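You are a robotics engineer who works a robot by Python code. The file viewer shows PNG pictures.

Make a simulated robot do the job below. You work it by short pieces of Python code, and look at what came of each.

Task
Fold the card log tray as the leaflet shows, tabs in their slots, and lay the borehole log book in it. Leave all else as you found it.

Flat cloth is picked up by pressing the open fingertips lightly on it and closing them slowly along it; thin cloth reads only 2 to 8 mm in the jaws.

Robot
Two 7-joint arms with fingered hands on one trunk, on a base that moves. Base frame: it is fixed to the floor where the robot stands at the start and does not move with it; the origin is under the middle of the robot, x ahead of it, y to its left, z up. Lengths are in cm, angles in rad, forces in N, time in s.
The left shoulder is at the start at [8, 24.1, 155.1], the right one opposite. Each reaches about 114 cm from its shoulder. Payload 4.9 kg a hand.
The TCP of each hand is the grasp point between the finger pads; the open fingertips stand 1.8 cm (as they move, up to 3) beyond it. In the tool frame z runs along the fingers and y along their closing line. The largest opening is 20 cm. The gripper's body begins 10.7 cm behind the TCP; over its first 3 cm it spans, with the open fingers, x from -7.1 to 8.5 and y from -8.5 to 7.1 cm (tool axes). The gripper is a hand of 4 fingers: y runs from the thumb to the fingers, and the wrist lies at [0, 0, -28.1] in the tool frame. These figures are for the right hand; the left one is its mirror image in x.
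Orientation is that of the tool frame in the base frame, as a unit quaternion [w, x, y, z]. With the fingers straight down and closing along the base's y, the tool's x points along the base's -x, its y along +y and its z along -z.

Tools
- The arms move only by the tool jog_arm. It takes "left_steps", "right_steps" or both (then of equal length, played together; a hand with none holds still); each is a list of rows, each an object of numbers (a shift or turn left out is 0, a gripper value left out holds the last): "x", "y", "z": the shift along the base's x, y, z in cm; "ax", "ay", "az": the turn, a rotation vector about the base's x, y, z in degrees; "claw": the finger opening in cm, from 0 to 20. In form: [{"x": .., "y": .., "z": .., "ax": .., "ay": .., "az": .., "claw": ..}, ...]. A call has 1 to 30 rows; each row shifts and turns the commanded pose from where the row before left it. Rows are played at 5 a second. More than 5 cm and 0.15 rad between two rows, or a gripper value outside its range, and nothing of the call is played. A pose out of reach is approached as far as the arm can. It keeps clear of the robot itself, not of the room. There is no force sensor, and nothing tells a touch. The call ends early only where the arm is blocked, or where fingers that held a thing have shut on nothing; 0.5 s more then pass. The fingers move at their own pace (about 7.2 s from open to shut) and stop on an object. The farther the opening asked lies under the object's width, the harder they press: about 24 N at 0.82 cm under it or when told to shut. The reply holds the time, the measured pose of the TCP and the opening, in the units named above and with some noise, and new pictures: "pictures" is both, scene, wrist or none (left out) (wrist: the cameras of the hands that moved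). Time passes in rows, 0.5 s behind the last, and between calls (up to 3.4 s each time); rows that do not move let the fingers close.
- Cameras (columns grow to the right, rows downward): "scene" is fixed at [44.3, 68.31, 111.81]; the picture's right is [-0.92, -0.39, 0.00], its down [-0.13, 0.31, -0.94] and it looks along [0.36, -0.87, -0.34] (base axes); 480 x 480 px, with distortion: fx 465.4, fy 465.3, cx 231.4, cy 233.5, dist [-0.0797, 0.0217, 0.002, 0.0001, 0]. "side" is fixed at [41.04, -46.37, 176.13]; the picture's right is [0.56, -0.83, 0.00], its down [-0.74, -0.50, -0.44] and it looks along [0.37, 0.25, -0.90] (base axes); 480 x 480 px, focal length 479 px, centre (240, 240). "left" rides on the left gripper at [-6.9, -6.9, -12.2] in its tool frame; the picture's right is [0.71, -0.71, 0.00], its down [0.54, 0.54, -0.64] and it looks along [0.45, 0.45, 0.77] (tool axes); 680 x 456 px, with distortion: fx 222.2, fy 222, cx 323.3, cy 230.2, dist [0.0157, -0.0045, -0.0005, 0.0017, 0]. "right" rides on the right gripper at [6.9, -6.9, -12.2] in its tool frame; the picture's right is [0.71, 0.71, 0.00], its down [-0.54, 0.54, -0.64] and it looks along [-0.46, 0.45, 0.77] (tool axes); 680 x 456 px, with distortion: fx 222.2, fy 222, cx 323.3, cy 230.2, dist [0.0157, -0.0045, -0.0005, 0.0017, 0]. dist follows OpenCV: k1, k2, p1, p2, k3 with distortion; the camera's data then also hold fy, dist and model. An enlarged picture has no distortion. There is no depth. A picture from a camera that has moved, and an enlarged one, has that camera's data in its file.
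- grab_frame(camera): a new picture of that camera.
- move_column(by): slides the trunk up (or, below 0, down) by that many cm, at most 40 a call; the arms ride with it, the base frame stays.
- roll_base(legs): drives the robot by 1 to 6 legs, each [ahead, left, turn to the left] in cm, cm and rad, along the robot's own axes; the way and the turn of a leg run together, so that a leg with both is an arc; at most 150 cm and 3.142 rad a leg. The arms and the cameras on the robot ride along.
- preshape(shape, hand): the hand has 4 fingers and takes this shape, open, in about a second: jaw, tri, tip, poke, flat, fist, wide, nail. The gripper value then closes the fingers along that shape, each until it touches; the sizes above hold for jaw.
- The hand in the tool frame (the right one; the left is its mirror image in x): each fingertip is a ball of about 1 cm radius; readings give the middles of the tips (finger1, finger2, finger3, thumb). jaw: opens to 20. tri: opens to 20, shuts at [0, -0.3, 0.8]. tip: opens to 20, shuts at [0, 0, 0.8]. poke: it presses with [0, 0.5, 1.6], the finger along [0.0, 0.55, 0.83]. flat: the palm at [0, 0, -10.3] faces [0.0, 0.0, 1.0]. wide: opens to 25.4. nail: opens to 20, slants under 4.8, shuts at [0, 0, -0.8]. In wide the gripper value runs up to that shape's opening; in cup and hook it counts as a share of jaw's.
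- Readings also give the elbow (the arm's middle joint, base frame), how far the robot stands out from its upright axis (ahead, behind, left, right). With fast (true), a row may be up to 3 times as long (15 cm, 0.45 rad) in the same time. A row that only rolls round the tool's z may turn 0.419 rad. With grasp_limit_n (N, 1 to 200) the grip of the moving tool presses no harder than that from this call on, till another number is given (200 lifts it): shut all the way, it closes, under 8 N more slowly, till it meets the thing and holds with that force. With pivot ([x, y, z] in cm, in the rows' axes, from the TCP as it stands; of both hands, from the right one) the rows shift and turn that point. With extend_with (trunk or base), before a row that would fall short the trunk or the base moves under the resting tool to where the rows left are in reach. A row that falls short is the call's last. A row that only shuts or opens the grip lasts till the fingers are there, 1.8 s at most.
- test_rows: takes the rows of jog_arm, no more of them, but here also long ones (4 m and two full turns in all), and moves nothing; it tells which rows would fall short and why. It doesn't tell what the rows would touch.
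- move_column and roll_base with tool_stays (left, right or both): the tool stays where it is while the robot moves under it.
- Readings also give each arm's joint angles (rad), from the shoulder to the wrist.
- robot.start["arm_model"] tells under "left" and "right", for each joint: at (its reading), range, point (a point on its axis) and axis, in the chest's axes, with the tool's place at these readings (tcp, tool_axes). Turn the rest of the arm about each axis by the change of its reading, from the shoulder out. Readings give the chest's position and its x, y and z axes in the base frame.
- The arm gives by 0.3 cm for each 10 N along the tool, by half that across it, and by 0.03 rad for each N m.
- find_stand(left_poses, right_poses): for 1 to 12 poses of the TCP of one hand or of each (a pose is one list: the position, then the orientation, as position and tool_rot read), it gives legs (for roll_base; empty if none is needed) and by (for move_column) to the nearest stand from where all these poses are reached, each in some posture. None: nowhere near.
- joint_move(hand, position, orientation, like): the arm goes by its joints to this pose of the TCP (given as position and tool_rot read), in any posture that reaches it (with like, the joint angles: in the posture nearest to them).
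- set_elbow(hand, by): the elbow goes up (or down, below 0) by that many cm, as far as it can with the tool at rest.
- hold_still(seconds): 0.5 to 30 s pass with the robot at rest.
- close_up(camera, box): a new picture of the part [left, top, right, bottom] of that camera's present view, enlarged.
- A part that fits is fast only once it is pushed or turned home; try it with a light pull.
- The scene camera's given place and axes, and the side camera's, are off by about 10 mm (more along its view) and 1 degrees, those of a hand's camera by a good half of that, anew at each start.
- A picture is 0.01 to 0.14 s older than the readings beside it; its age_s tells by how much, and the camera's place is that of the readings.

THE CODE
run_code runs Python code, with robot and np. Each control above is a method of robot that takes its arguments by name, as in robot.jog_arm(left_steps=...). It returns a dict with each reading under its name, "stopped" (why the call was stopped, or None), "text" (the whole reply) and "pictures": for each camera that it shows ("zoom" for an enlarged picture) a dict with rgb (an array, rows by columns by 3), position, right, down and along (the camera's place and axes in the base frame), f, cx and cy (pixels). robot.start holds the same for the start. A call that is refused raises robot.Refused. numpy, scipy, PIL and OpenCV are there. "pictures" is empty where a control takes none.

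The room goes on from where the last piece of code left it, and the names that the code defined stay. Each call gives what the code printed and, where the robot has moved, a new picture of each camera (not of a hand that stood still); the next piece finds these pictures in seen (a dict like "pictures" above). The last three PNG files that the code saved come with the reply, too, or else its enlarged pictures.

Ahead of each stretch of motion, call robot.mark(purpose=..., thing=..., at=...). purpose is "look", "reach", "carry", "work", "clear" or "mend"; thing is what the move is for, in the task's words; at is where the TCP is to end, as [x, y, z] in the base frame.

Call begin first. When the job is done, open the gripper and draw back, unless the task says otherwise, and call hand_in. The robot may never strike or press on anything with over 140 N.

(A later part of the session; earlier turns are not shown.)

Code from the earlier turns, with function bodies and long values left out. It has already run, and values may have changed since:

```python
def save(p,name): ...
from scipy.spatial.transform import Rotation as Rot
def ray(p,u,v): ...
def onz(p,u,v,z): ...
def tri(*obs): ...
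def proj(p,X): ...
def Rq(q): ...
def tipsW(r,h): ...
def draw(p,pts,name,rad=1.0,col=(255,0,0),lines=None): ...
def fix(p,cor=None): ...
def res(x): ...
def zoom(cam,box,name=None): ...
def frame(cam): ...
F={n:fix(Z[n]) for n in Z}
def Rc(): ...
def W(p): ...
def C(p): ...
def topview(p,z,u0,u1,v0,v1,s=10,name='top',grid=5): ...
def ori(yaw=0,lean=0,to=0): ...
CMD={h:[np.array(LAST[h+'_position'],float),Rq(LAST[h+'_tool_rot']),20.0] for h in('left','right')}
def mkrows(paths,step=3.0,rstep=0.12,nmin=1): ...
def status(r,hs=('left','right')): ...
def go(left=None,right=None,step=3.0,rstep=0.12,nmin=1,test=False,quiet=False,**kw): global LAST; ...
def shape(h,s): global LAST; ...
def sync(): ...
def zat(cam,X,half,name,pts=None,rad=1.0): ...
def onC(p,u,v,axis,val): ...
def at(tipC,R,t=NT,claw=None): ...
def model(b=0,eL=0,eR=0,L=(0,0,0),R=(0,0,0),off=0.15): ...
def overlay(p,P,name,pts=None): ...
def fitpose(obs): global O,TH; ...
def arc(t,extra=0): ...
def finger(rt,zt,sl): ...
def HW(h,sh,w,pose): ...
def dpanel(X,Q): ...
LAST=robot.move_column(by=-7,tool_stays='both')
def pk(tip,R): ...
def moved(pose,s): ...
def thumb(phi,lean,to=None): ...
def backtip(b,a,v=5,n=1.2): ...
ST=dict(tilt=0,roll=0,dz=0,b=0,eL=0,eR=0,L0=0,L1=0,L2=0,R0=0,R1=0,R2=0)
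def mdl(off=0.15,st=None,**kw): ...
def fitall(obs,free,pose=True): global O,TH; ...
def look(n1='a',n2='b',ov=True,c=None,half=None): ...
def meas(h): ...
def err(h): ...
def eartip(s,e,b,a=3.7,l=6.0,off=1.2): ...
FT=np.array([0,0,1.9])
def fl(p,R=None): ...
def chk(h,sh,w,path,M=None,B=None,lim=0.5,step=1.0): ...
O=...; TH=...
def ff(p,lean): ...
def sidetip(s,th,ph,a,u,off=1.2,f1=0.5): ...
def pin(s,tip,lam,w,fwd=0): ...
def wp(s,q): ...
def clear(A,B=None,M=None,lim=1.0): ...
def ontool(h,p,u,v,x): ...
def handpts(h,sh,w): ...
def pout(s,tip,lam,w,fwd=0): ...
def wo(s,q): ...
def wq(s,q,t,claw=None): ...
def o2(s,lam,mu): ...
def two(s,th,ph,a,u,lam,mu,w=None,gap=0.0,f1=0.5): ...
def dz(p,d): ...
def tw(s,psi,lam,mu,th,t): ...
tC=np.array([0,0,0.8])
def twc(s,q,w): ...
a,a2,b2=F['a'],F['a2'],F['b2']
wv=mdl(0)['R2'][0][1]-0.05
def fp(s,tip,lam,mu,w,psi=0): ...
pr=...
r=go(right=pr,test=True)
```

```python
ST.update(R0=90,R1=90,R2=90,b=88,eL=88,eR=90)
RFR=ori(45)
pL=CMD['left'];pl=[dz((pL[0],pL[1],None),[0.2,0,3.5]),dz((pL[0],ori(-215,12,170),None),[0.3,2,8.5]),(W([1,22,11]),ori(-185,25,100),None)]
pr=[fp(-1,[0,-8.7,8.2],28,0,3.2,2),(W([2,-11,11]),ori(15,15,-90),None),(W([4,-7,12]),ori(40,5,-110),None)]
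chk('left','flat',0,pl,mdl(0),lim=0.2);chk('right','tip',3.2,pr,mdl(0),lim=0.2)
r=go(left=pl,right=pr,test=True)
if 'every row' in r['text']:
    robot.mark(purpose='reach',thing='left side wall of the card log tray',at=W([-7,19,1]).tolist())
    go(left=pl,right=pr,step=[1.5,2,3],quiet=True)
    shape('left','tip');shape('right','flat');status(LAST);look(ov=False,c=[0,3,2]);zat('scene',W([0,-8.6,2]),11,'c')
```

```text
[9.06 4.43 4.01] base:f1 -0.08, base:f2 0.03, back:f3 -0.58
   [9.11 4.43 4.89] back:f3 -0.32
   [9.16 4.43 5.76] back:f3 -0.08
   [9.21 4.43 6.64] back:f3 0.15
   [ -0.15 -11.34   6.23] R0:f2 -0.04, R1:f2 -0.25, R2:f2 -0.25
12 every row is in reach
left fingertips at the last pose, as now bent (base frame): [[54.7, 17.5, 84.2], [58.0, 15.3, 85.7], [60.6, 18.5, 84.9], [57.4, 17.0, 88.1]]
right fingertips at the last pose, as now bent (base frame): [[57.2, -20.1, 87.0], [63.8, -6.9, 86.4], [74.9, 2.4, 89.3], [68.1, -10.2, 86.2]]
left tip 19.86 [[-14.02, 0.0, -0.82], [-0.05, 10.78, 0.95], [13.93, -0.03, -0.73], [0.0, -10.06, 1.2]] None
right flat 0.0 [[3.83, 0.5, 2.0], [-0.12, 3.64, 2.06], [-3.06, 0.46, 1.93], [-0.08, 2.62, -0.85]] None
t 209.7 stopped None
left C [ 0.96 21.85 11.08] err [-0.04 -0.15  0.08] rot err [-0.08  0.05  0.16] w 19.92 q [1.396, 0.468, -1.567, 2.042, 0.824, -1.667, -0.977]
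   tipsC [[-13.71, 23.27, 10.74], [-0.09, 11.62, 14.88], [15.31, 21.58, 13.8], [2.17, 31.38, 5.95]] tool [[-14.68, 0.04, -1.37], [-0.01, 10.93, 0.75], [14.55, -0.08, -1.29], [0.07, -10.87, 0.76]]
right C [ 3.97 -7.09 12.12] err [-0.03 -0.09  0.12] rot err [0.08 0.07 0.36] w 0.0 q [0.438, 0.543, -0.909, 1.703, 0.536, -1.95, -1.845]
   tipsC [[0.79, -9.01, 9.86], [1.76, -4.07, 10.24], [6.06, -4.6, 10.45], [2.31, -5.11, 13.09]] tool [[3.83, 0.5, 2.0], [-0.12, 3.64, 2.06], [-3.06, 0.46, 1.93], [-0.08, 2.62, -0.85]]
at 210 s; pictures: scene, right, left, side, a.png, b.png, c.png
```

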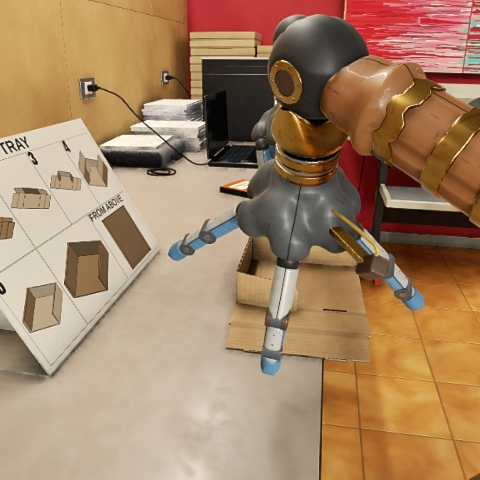

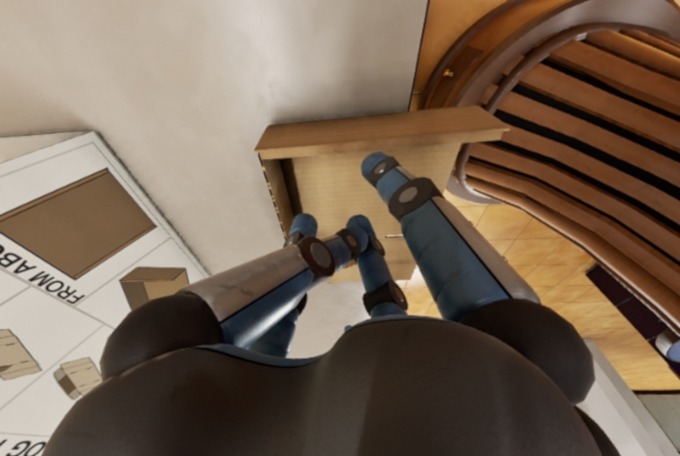

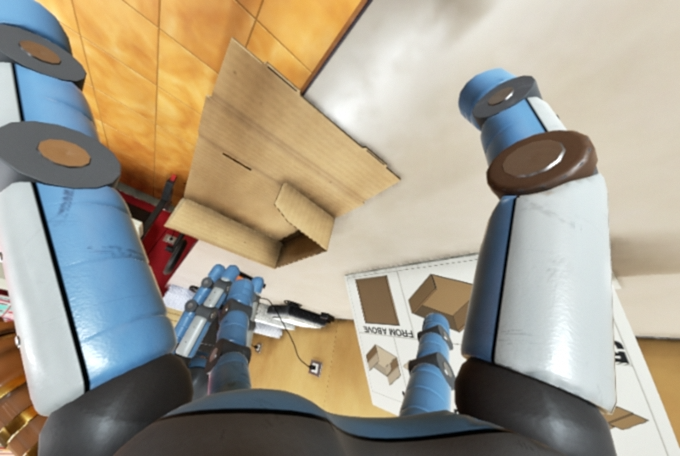

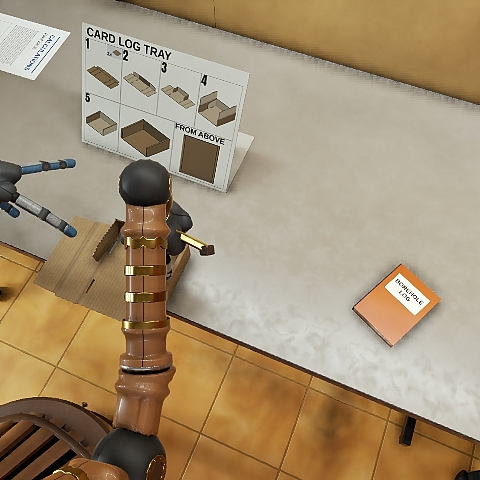

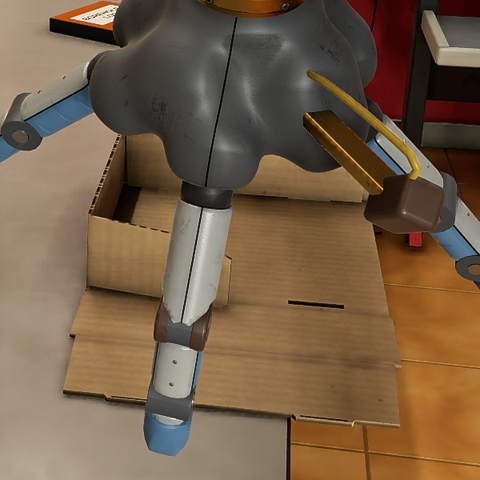

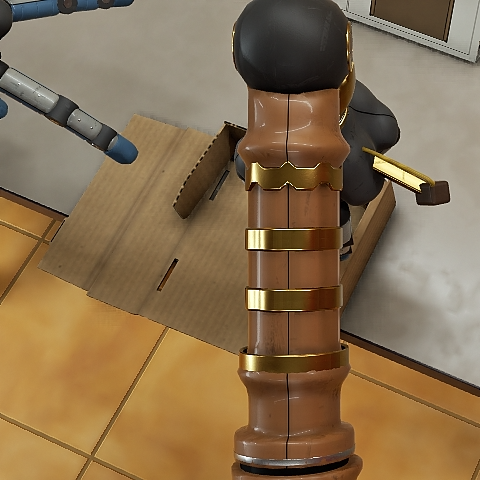

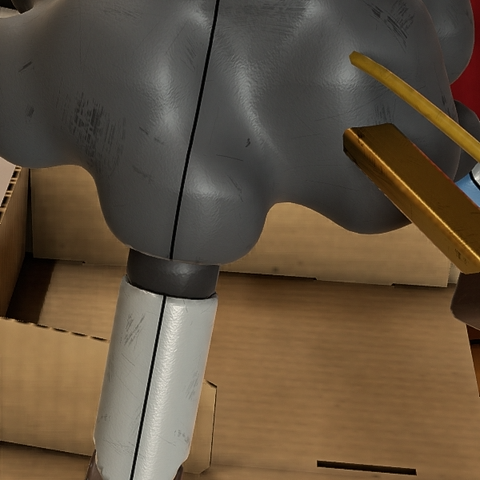

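```python
a,b,c=F['a'],F['b'],F['c']
fitall([(a,288,301.5,'slot1-1',(0,3)),(a,344,306.5,'slot1-1',(1,2)),(a,400,424,'L2',1),(a,63,390,'L2',10),(b,38,267,'L2',1),(b,159,290,'slot1-1',(1,2)),(b,177,259,'slot1-1',(0,3)),(b,137,115,'L2',10),(c,447,285,'R2',1,-.15),(a,231,258,'eL',3,-.15),(b,173,207,'eL',3,-.15),(b,226,122,'back',2,-.15),(b,396,208,'R0',3,-.15)],['b','eL'])
print(LAST['left_elbow'],LAST['right_elbow'],LAST['stands out'],LAST['chest position'])
hR=at([5.0,-3.5,0.3],RFR,FT);BR_=HW('right','flat',0,at([5.0,-3.5,1.3],RFR,FT));print(clear(BR_,None,mdl(0)))
AL=[(-2,0,4.0,-6.4,57,1.6,14),(10,0,4.0,-6.4,56,1.6,14),(25,0,4.0,-5.6,55,1.6,12),(45,0,4.1,-3.8,55,1.6,8),(62,0,4.2,-2.4,56,1.6,4),(76,0,4.3,-1.5,57,1.6,1),(88,0,4.4,-1.2,57,1.6,0),(91,12,4.4,-1.2,55,1.6,0),(91,26,4.3,-1.2,52,1.6,0),(91,44,3.9,-1.2,46,1.6,0)]
QL=[(91,58,5.3,-1.3,30,2,1.6),(91,68,4.1,-1.5,19,5,1.6),(90,80,3.4,-1.7,11,8,1.6),(90,90,3.3,-1.9,7,10,3.3),(89,104,3.25,-2,7,11,3.3),(88,120,3.3,-2,5,11,3.3),(88,135,3.7,-2,1,11,3.3),(87,146,4.3,-2,-3,11,3.3)]
for q in AL: print(q[:2],clear(HW('left','tip',q[5],wo(1,q)),BR_,mdl(0,eL=90,L0=max(0,q[0]),L1=q[1]/2,L2=q[1]/2),0.7))
for q in QL:
    p=two(1,*q);print(q[:2],C(p[0]+p[1]@[0,p[2]/2+1,.8]),C(p[0]+p[1]@[0,-p[2]/2-1,.8]),clear(HW('left','tip',p[2],p),BR_,mdl(0,eL=90,L0=q[0],L1=q[1]*.55,L2=q[1]*.45),0.7))
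preL=[(W([-3,27,9]),ori(-180,38,100),1.6),(W([-6.5,27.5,4]),ori(-180,52,106),None),pout(1,[-6.8,25.6,-1.7],57,1.6,16)]
fin=twc(1,(20,-7,10,[-2.3,8.15,1.45]),3.3);print(clear(HW('left','tip',3.3,fin),BR_))
go(left=preL+[wo(1,q) for q in AL]+[two(1,*q) for q in QL]+[fin],test=True);
```

```text
pose [60.66 -2.7  75.03] 12.29 {'b': 91.23, 'eL': 84.75} [ 0.7  0.3  0.4  0.2  0.4  0.7  0.  -0.5  0.1  0.4  0.4  1.   0.7  0.3 -1.3 -0.7  1.5  0.4 -1.1  1.2  2.  -1.3 -0.3 -0.8  2.  -2.4]
desk edge [[-3.427060550161847, 22.09932062504651], [-5.301337448847433, -27.395271868548722]]
[15.5, 43.42, 98.21] [32.38, -32.0, 100.99] [73.2, 30.0, 51.6, 39.8] [0.46, 0.1, 138.06]
desk:f1 0.25, desk:f2 0.25, desk:f3 0.25, base:f1 -0.05, base:f2 -0.05, base:f3 -0.05, back:f3 0.77
(-2, 0) L2:f2 0.15, L2:th 0.38
(10, 0) L2:th 0.01
(25, 0) L2:th 0.00
(45, 0) L2:th -0.00
(62, 0) L2:th -0.01
(76, 0) L2:th -0.01
(88, 0) L2:th -0.02
(91, 12) L2:th -0.02
(91, 26) L2:th -0.02
(91, 44) L2:th -0.02
(91, 58) [-1.3   4.96 10.29] [-1.3   8.08  8.49] L2:f2 0.01, L2:th 0.08
(91, 68) [-1.5   5.43  9.09] [-1.5   8.84  7.91] L1:th 0.23, L2:f2 0.02, L2:th 0.14
(90, 80) [-1.7   5.74  8.23] [-1.7   9.27  7.54] L0:th 0.43, L1:th -0.02, L2:f2 0.02, L2:th -0.02
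(90, 90) [-1.9   5.53  7.62] [-1.9  10.79  6.97] L0:th 0.58, L1:th 0.58, L2:f2 0.02
(89, 104) [-2.    5.45  6.8 ] [-2.   10.71  6.15] L0:th 0.08, L1:th 0.08, L2:f2 0.02, L2:th 0.67
(88, 120) [-2.    5.45  5.79] [-2.   10.73  5.33] L0:th 0.00, L1:th 0.12, L2:f2 0.03
(88, 135) [-2.    5.36  4.55] [-2.   10.66  4.46] L0:th -0.04, L1:th 0.56, L2:f2 0.02
(87, 146) [-2.    5.42  3.43] [-2.   10.71  3.71] L0:th -0.02, L2:f2 0.02
desk:f2 0.23, desk:th 0.53, other:body 0.05
36 every row is in reach
left fingertips at the last pose, as now bent (base frame): [[44.0, -3.2, 75.7], [62.5, -4.6, 75.9], [68.5, 11.8, 81.6], [50.8, 14.0, 77.1]]
at 210 s; pictures: scene, side
```

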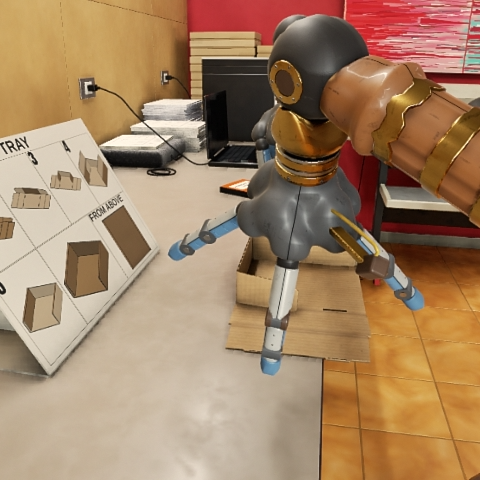

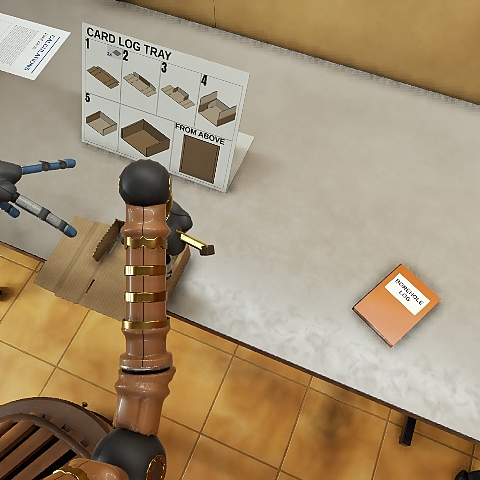

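```python
pr=[at([4.8,-3.6,7.2],RFR,FT),at([5.0,-3.5,1.9],RFR,FT),hR]
chk('right','flat',0,pr[:2],mdl(0),lim=0.3)
robot.mark(purpose='reach',thing='left side wall of the card log tray',at=wo(1,AL[0])[0].tolist())
go(left=preL,right=pr,step=[1,1,0.9],nmin=[17,12,6])
z=zat('left',W([-6.5,22,0]),8,'c');look(c=[0,5,2])
```

```text
t 218.4 stopped None
left C [-7.1  25.16  0.09] err [ 0.1  -0.04 -0.1 ] rot err [0.   0.35 0.2 ] w 1.58 q [1.77, 0.929, -2.353, 1.857, 1.716, -0.504, -1.581]
   tipsC [[-21.56, 24.41, -2.48], [-7.07, 23.54, 0.97], [6.67, 28.05, 4.01], [-6.67, 25.56, -1.73]] tool [[-14.65, 0.01, -1.33], [0.03, 1.65, 0.83], [14.55, -0.08, -1.29], [0.06, -1.75, 0.77]]
right C [ 4.9  -3.5   3.26] err [-0.1   0.    1.06] rot err [0.53 0.63 0.23] w 19.54 q [0.349, 0.548, -0.983, 1.484, 0.473, -1.791, -1.897]
   tipsC [[2.32, -5.24, 1.37], [2.44, -0.97, 1.38], [6.36, -1.53, 1.57], [2.96, -1.58, 4.32]] tool [[3.05, 0.54, 1.9], [-0.03, 3.5, 1.93], [-2.43, 0.35, 1.69], [0.04, 2.74, -1.02]]
at 218 s; pictures: scene, right, left, side, c.png, a.png, b.png
```

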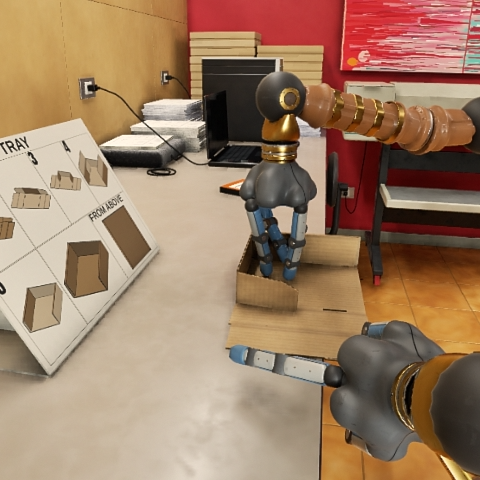

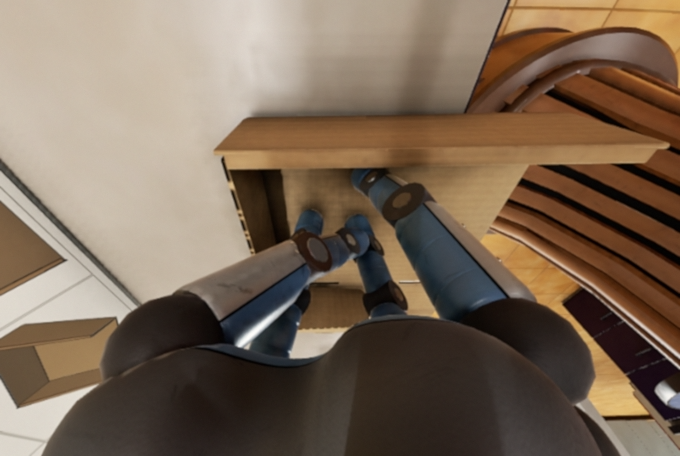

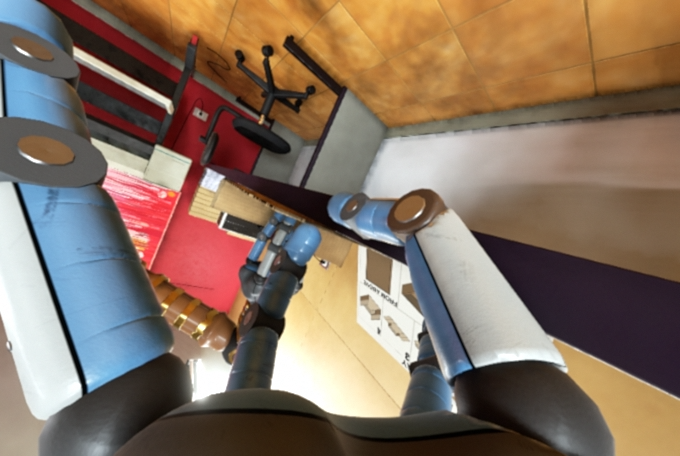

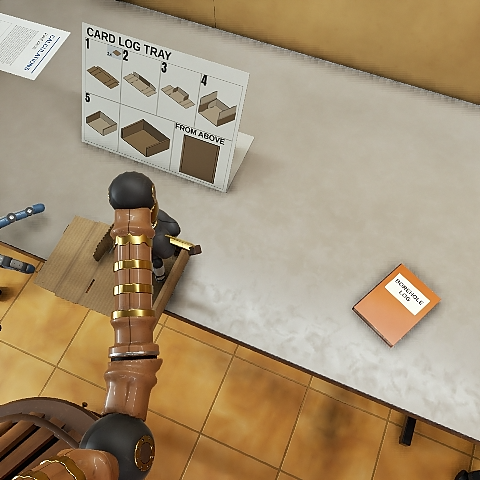

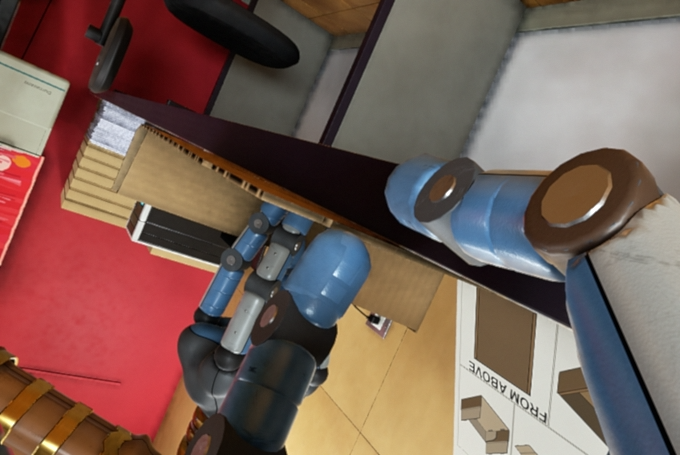

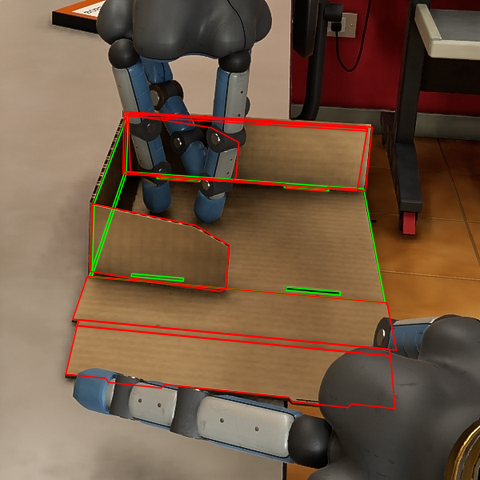

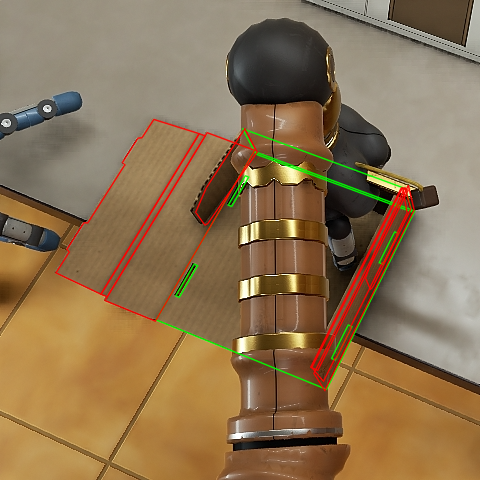

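```python
import inspect
print(AL); print(QL); print(ST); print(O,TH)
status(LAST)
```

```text
[(-2, 0, 4.0, -6.4, 57, 1.6, 14), (10, 0, 4.0, -6.4, 56, 1.6, 14), (25, 0, 4.0, -5.6, 55, 1.6, 12), (45, 0, 4.1, -3.8, 55, 1.6, 8), (62, 0, 4.2, -2.4, 56, 1.6, 4), (76, 0, 4.3, -1.5, 57, 1.6, 1), (88, 0, 4.4, -1.2, 57, 1.6, 0), (91, 12, 4.4, -1.2, 55, 1.6, 0), (91, 26, 4.3, -1.2, 52, 1.6, 0), (91, 44, 3.9, -1.2, 46, 1.6, 0)]
[(91, 58, 5.3, -1.3, 30, 2, 1.6), (91, 68, 4.1, -1.5, 19, 5, 1.6), (90, 80, 3.4, -1.7, 11, 8, 1.6), (90, 90, 3.3, -1.9, 7, 10, 3.3), (89, 104, 3.25, -2, 7, 11, 3.3), (88, 120, 3.3, -2, 5, 11, 3.3), (88, 135, 3.7, -2, 1, 11, 3.3), (87, 146, 4.3, -2, -3, 11, 3.3)]
{'tilt': 0, 'roll': 0, 'dz': 0, 'b': 91.23, 'eL': 84.75, 'eR': 90, 'L0': 0, 'L1': 0, 'L2': 0, 'R0': 90, 'R1': 90, 'R2': 90}
[60.66 -2.7  75.03] 0.21441712025026097
t 218.4 stopped None
left C [-7.1  25.16  0.09] err [ 0.1  -0.04 -0.1 ] rot err [0.   0.35 0.2 ] w 1.58 q [1.77, 0.929, -2.353, 1.857, 1.716, -0.504, -1.581]
   tipsC [[-21.56, 24.41, -2.48], [-7.07, 23.54, 0.97], [6.67, 28.05, 4.01], [-6.67, 25.56, -1.73]] tool [[-14.65, 0.01, -1.33], [0.03, 1.65, 0.83], [14.55, -0.08, -1.29], [0.06, -1.75, 0.77]]
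right C [ 4.9  -3.5   3.26] err [-0.1   0.    1.06] rot err [0.53 0.63 0.23] w 19.54 q [0.349, 0.548, -0.983, 1.484, 0.473, -1.791, -1.897]
   tipsC [[2.32, -5.24, 1.37], [2.44, -0.97, 1.38], [6.36, -1.53, 1.57], [2.96, -1.58, 4.32]] tool [[3.05, 0.54, 1.9], [-0.03, 3.5, 1.93], [-2.43, 0.35, 1.69], [0.04, 2.74, -1.02]]
at 218 s; pictures: none, as the robot has not moved
```

```python
look(ov=True,c=[0,8,2],half=22)
z=frame('left')
from PIL import Image
Image.fromarray(z['rgb']).save('l.png')
```

```text
at 218 s; pictures: a.png, b.png, l.png
```

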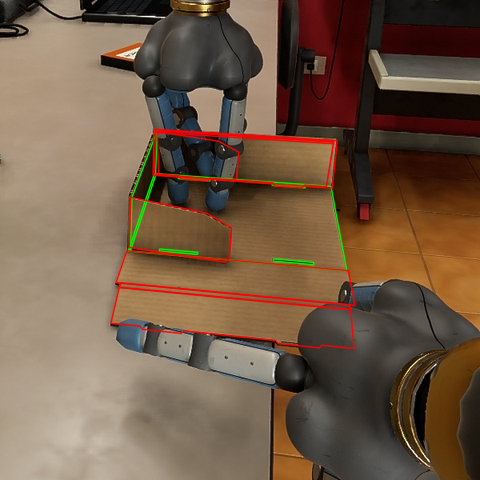

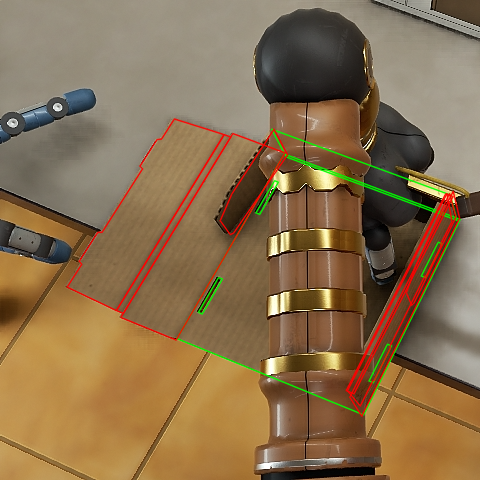

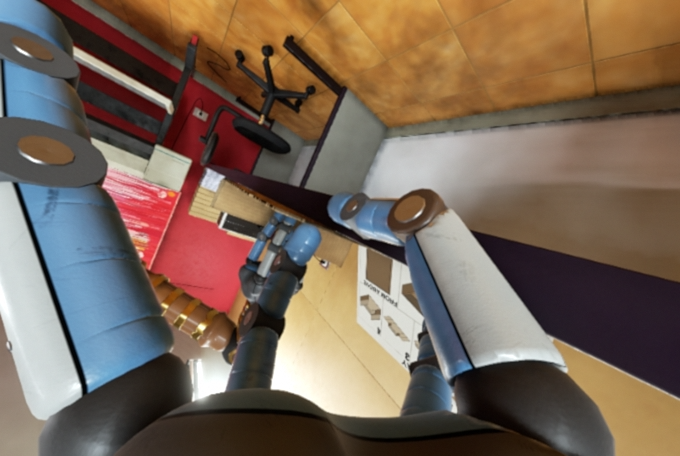

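```python
p0=pout(1,[-6.7,24.2,-1.22],57,1.6,15)
p1=pout(1,[-6.4,19.8,-1.22],57,1.6,14)
path=[p0,p1]+[wo(1,q) for q in AL[1:4]]
chk('left','tip',1.6,[p0,p1],mdl(),None,0.3)
r=go(left=path,step=0.8,test=True)
if 'every row' in r['text']:
    robot.mark(purpose='reach',thing='left side of the card log tray',at=list(map(float,p1[0])))
    go(left=[p0,p1],step=0.9,quiet=True)
    robot.mark(purpose='work',thing='left side of the card log tray',at=list(map(float,path[-1][0])))
    go(left=path[2:],step=0.8,rstep=0.06)
    look(ov=False,c=[0,8,4],half=18)
```

```text
[-7.08 23.81  0.67] L2:f2 0.28
   [-7.01 22.93  0.68] L2:f2 0.19
   [-6.95 22.06  0.68] L2:f2 0.19
   [-6.88 21.18  0.68] L2:f2 0.19
   [-6.82 20.3   0.68] L2:f2 0.20
   [-6.75 19.42  0.68] L2:f2 0.20
21 every row is in reach
left fingertips at the last pose, as now bent (base frame): [[38.9, 10.4, 82.8], [53.6, 11.7, 84.6], [66.8, 18.2, 86.0], [53.3, 13.7, 81.7]]
t 223.4 stopped None
left C [-3.96 17.4   8.63] err [ 0.04  0.11 -0.07] rot err [0.24 0.18 0.18] w 1.6 q [1.414, 1.089, -2.218, 1.981, 1.573, -0.443, -1.042]
   tipsC [[-18.64, 17.56, 7.78], [-3.93, 15.76, 9.49], [10.33, 19.38, 10.93], [-3.8, 17.74, 6.79]] tool [[-14.65, 0.01, -1.33], [0.03, 1.65, 0.83], [14.55, -0.08, -1.29], [-0.02, -1.7, 0.8]]
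right C [ 4.96 -3.63  3.09] err [-0.04 -0.13  0.89] rot err [0.03 0.72 0.33] w 0.0 q [0.346, 0.548, -0.986, 1.485, 0.468, -1.794, -1.892]
   tipsC [[2.49, -5.43, 1.27], [2.81, -1.37, 1.24], [6.45, -1.61, 1.28], [3.3, -1.89, 3.95]] tool [[3.0, 0.44, 1.85], [-0.08, 3.1, 1.88], [-2.5, 0.38, 1.79], [-0.04, 2.42, -0.84]]
at 223 s; pictures: scene, right, left, side, a.png, b.png
```

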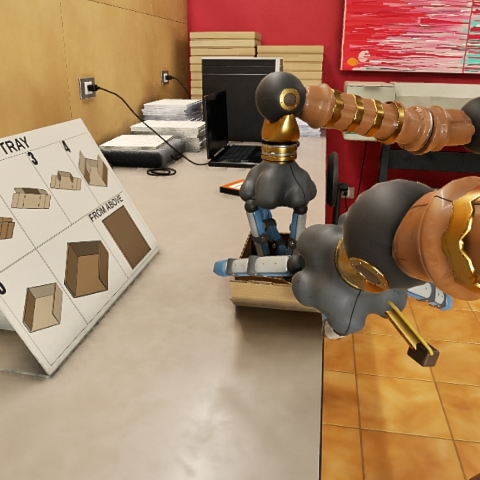

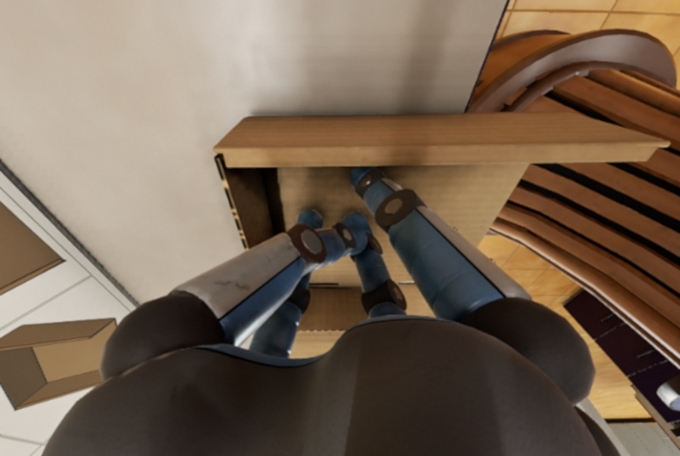

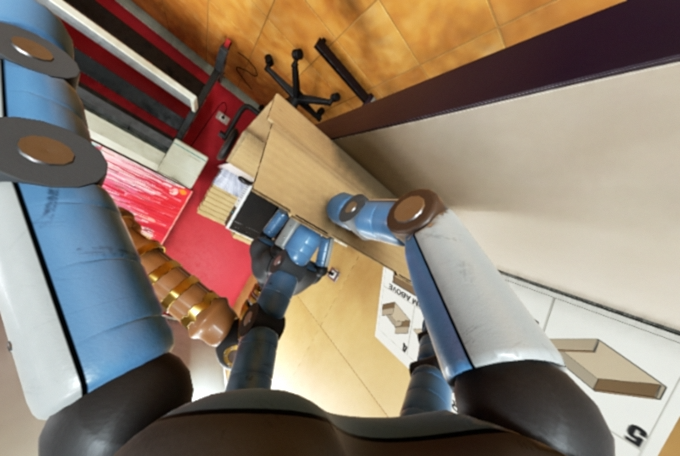

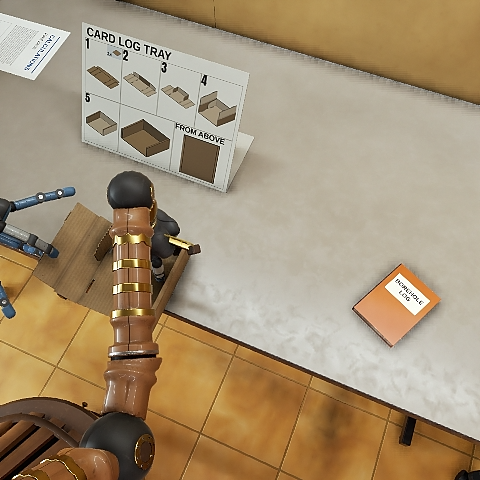

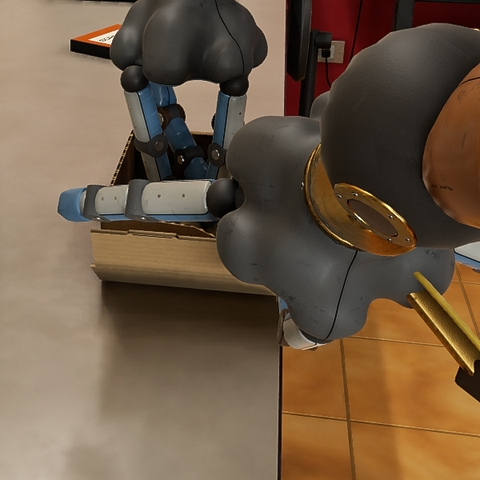

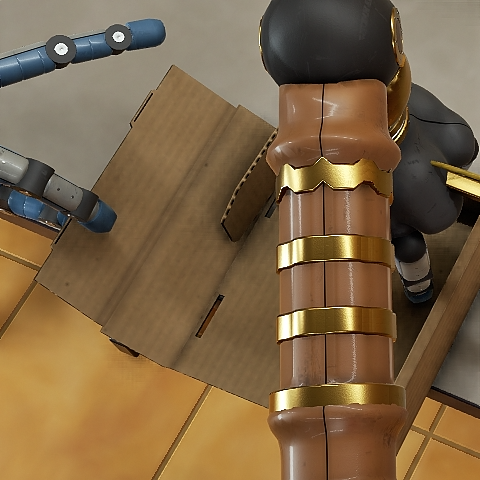

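```python
overlay(F['b'],mdl(L0=35,L1=10,L2=10),'b')
overlay(F['a'],mdl(L0=35,L1=10,L2=10),'a')
print({k:Q.round(2).tolist() for k,Q in mdl().items() if k in('L0','L1','L2','sL1','sL0')}, list(mdl().keys()))
```

```text
{'L0': [[-10.22, 9.35, 0.3], [-10.22, 15.1, 0.3], [10.22, 15.1, 0.3], [10.22, 9.35, 0.3]], 'L1': [[-9.8, 15.1, 0.3], [-9.8, 15.83, 0.3], [9.8, 15.83, 0.3], [9.8, 15.1, 0.3]], 'L2': [[-9.8, 15.83, 0.3], [-9.52, 21.25, 0.3], [-7.1, 21.25, 0.3], [-6.9, 21.63, 0.3], [-3.75, 21.63, 0.3], [-3.6, 21.25, 0.3], [3.6, 21.25, 0.3], [3.75, 21.63, 0.3], [6.9, 21.63, 0.3], [7.1, 21.25, 0.3], [9.52, 21.25, 0.3], [9.8, 15.83, 0.3]]} ['base', 'slot11', 'slot1-1', 'slot-11', 'slot-1-1', 'back', 'eL', 'eR', 'L0', 'L1', 'L2', 'R0', 'R1', 'R2']
at 223 s; pictures: b.png, a.png
```

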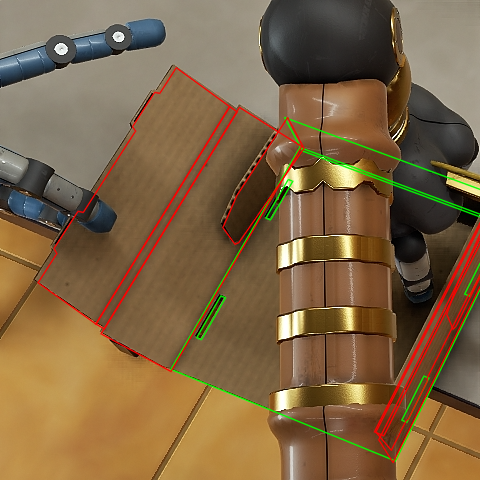

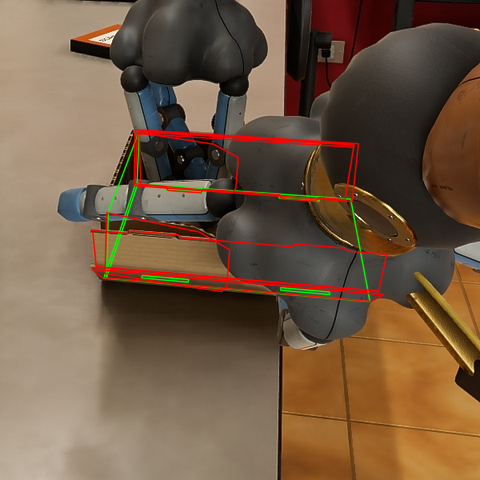

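```python
path=[wo(1,q) for q in AL[4:]]
B=HW('right','flat',20,CMD['right'])
chk('left','tip',1.6,path,None,B,1.0)
robot.mark(purpose='work',thing='left side of the card log tray',at=list(map(float,path[-1][0])))
go(left=path,step=[.8,.8,.7,.5,.4,.4],rstep=0.05)
look(ov=False,c=[0,6,5],half=17)
overlay(F['b'],mdl(L0=88,L1=24,L2=24),'b2')
```

```text
t 228.9 stopped None
left C [-1.08  6.36 12.28] err [ 0.12 -0.02  0.25] rot err [ 0.04 -0.    0.07] w 1.43 q [0.997, 1.199, -2.054, 1.944, 1.368, -0.534, -0.464]
   tipsC [[-15.73, 7.29, 13.21], [-1.05, 4.62, 12.89], [13.47, 7.36, 13.12], [-1.1, 6.97, 10.5]] tool [[-14.65, 0.01, -1.33], [0.03, 1.65, 0.83], [14.55, -0.08, -1.29], [-0.02, -1.7, 0.8]]
right C [ 5.02 -3.81  3.19] err [ 0.02 -0.31  0.99] rot err [-0.77  0.61  0.23] w 0.0 q [0.342, 0.552, -0.99, 1.485, 0.456, -1.799, -1.887]
   tipsC [[2.25, -5.88, 1.17], [2.46, -1.11, 1.34], [6.52, -1.81, 1.36], [3.08, -1.8, 4.37]] tool [[3.39, 0.48, 2.08], [-0.1, 3.73, 1.84], [-2.5, 0.38, 1.79], [-0.01, 2.79, -1.19]]
at 229 s; pictures: scene, left, side, a.png, b.png, b2.png
```

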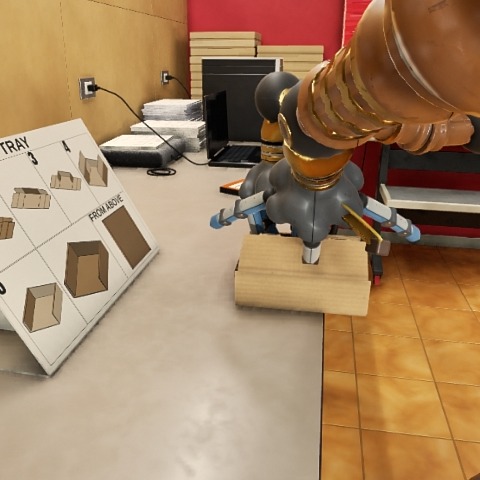

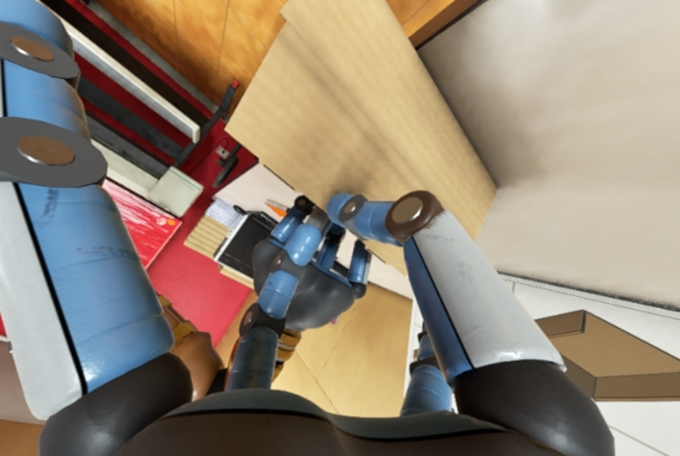

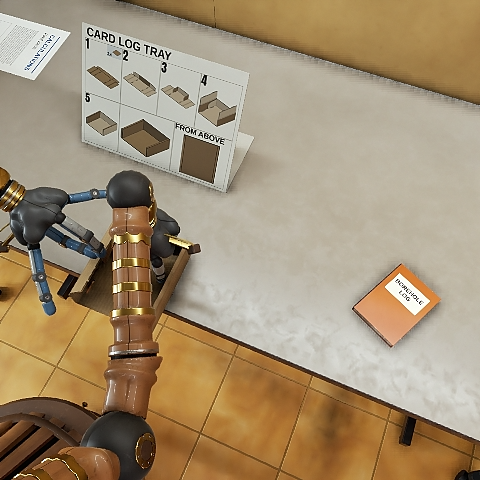

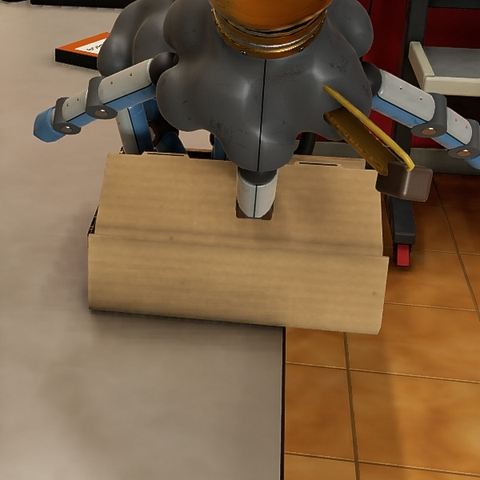

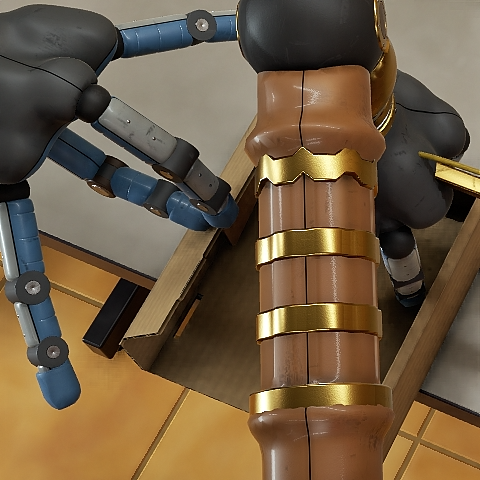

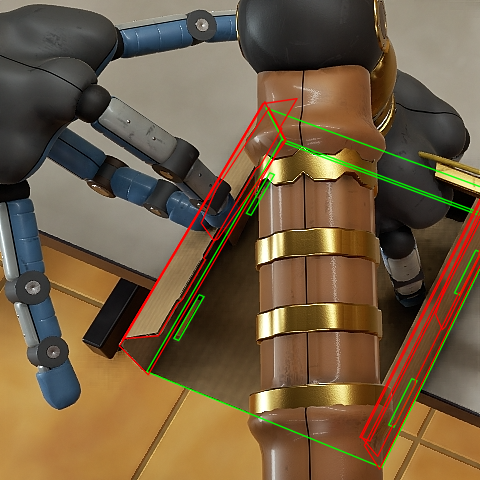

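```python
overlay(F['a'],mdl(-0.15,L0=88,L1=24,L2=24),'a')
path=[two(1,*q) for q in QL]
for p in path: print(C(p[0]),p[2])
chk('left','tip',None,path,None,B,1.0)
fin=twc(1,(20,-7,10,[-2.3,8.15,1.45]),3.3)
r=go(left=path+[fin],test=True)
print(tC)
```

```text
[-1.33  6.92 10.08] 1.6
[-1.57  7.39  9.25] 1.6
[-1.81  7.66  8.67] 1.6
[-2.04  8.26  8.08] 3.3
[-2.15  8.17  7.25] 3.3
[-2.15  8.16  6.34] 3.3
[-2.15  8.03  5.29] 3.3
[-2.15  8.02  4.35] 3.3
15 every row is in reach
left fingertips at the last pose, as now bent (base frame): [[44.4, -3.1, 75.5], [57.8, 3.3, 76.4], [68.7, 11.9, 81.5], [55.9, 6.2, 76.6]]
[0.  0.  0.8]
at 229 s; pictures: scene, side, a.png
```

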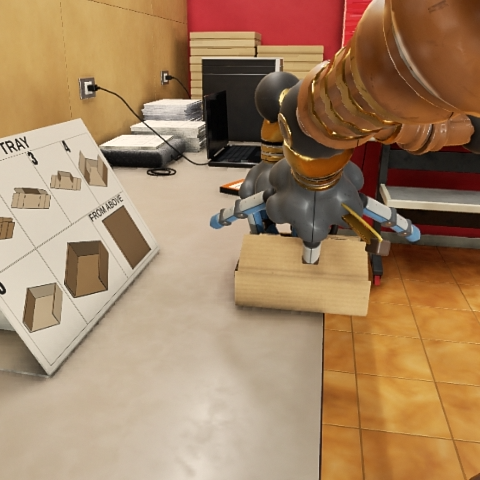

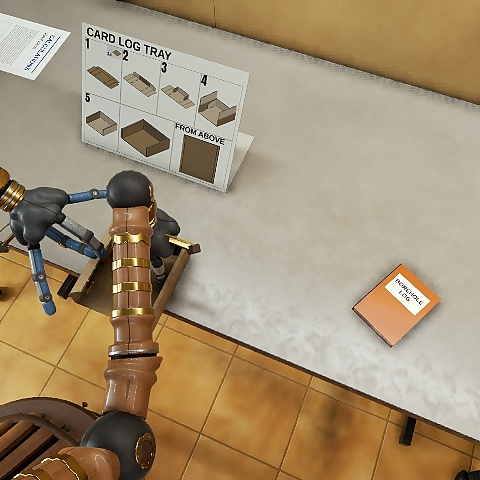

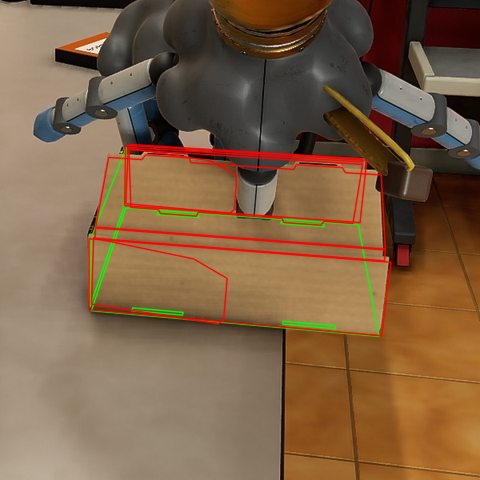

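```python
path=[two(1,*q) for q in QL[:5]]
robot.mark(purpose='work',thing='left inner flap of the card log tray',at=list(map(float,path[-1][0])))
go(left=path,step=0.5,rstep=0.05,nmin=[1,1,1,5,2])
look(ov=False,c=[0,6,5],half=17)
overlay(F['b'],mdl(L0=88,L1=52,L2=52),'b2')
```

```text
t 233.4 stopped None
left C [-1.98  8.24  7.73] err [0.17 0.07 0.48] rot err [0.5  0.14 0.01] w 3.4 q [0.604, 1.304, -2.053, 1.984, 0.888, -1.192, 0.25]
   tipsC [[-16.62, 8.06, 6.29], [-1.94, 5.42, 7.26], [12.06, 8.79, 11.7], [-1.85, 10.72, 6.64]] tool [[-14.65, 0.01, -1.33], [-0.11, 2.75, 0.78], [14.55, -0.08, -1.29], [-0.02, -2.58, 0.81]]
right C [ 4.88 -3.52  3.08] err [-0.12 -0.02  0.88] rot err [-0.03  0.11  0.33] w 0.0 q [0.347, 0.546, -0.99, 1.487, 0.459, -1.787, -1.892]
   tipsC [[2.67, -5.0, 1.28], [2.79, -1.1, 1.37], [6.39, -1.49, 1.29], [3.12, -1.72, 3.98]] tool [[2.62, 0.5, 1.81], [-0.21, 3.19, 1.71], [-2.5, 0.38, 1.79], [-0.01, 2.52, -0.9]]
at 233 s; pictures: scene, left, side, a.png, b.png, b2.png
```

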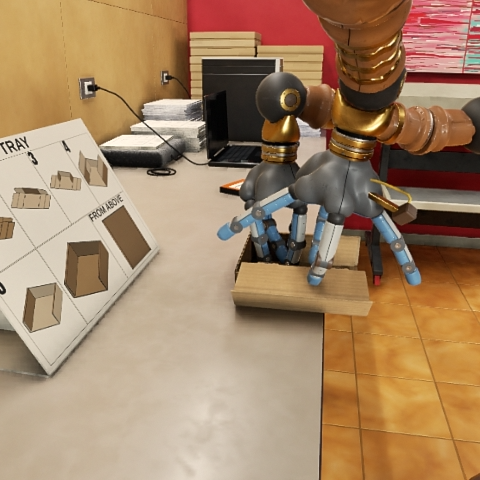

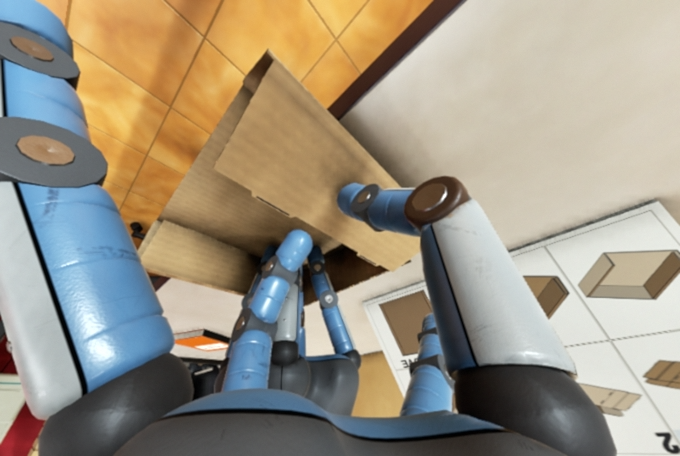

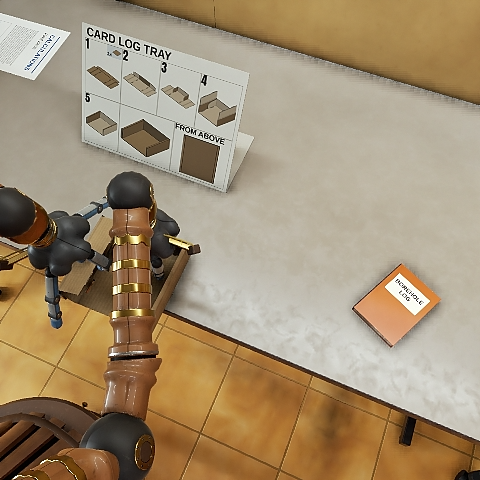

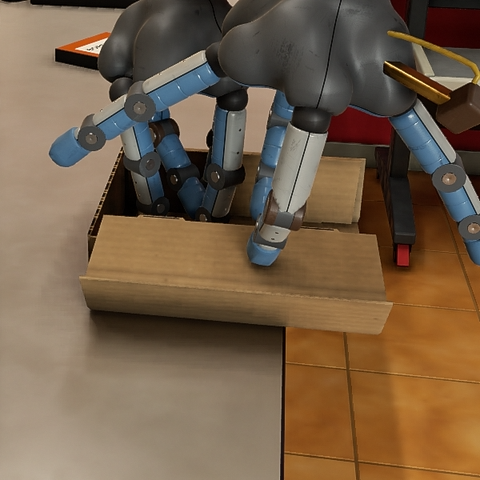

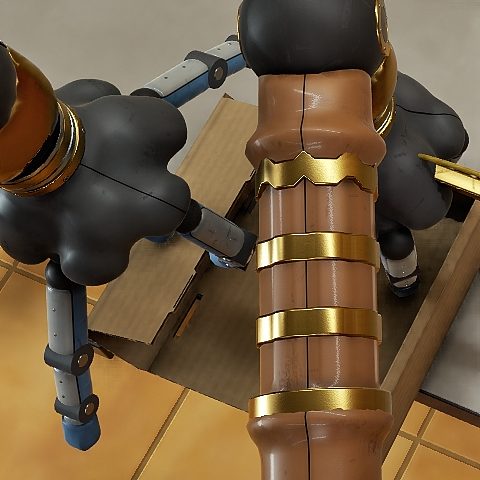

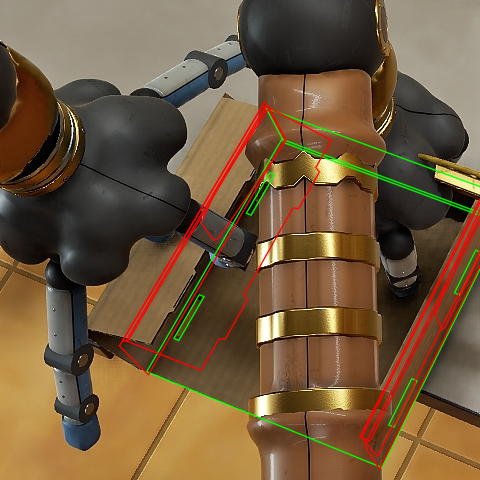

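```python
ST.update(L0=55,L1=55,L2=55)
a,b=F['a'],F['b']
fitall([(a,81,278,'L0',2,-.15),(a,392,302,'L0',1,-.15),(a,104,215,'L2',10,-.15),(a,375,235,'L2',1,-.15),(a,89,309,'L0',3,-.15),(a,381,333,'L0',0,-.15),
 (b,90,331,'L0',1,0),(b,151,344,'L2',1,-.15),(b,223,94,'L0',2,0),(b,148,371,'L0',0,0.15)],['L0','L1','L2'])
overlay(a,mdl(-.15),'a');overlay(b,mdl(-.15),'b')
M=mdl(0);print({k:M[k].round(2)[:2].tolist() for k in('L0','L1','L2')})
z=zat('left',W([0,9,5]),8,'c')
```

```text
pose [60.9  -2.72 75.03] 13.15 {'L0': 51.93, 'L1': 65.84, 'L2': 49.87} [-1.4 -0.7  1.  -0.6 -1.9  0.8  0.4 -0.7 -1.6  1.6 -1.6  1.5 -6.   3.5  0.7 -0.8  3.1 -0.5  2.4  2.8]
desk edge [[-3.315565456840326, 22.220776455717704], [-5.939488951002669, -27.239739367479928]]
{'L0': [[-10.22, 9.35, 0.15], [-10.22, 12.9, 4.68]], 'L1': [[-9.8, 12.9, 4.68], [-9.8, 12.56, 5.32]], 'L2': [[-9.8, 12.56, 5.32], [-9.52, 7.26, 6.48]]}
at 233 s; pictures: a.png, b.png, c.png
```

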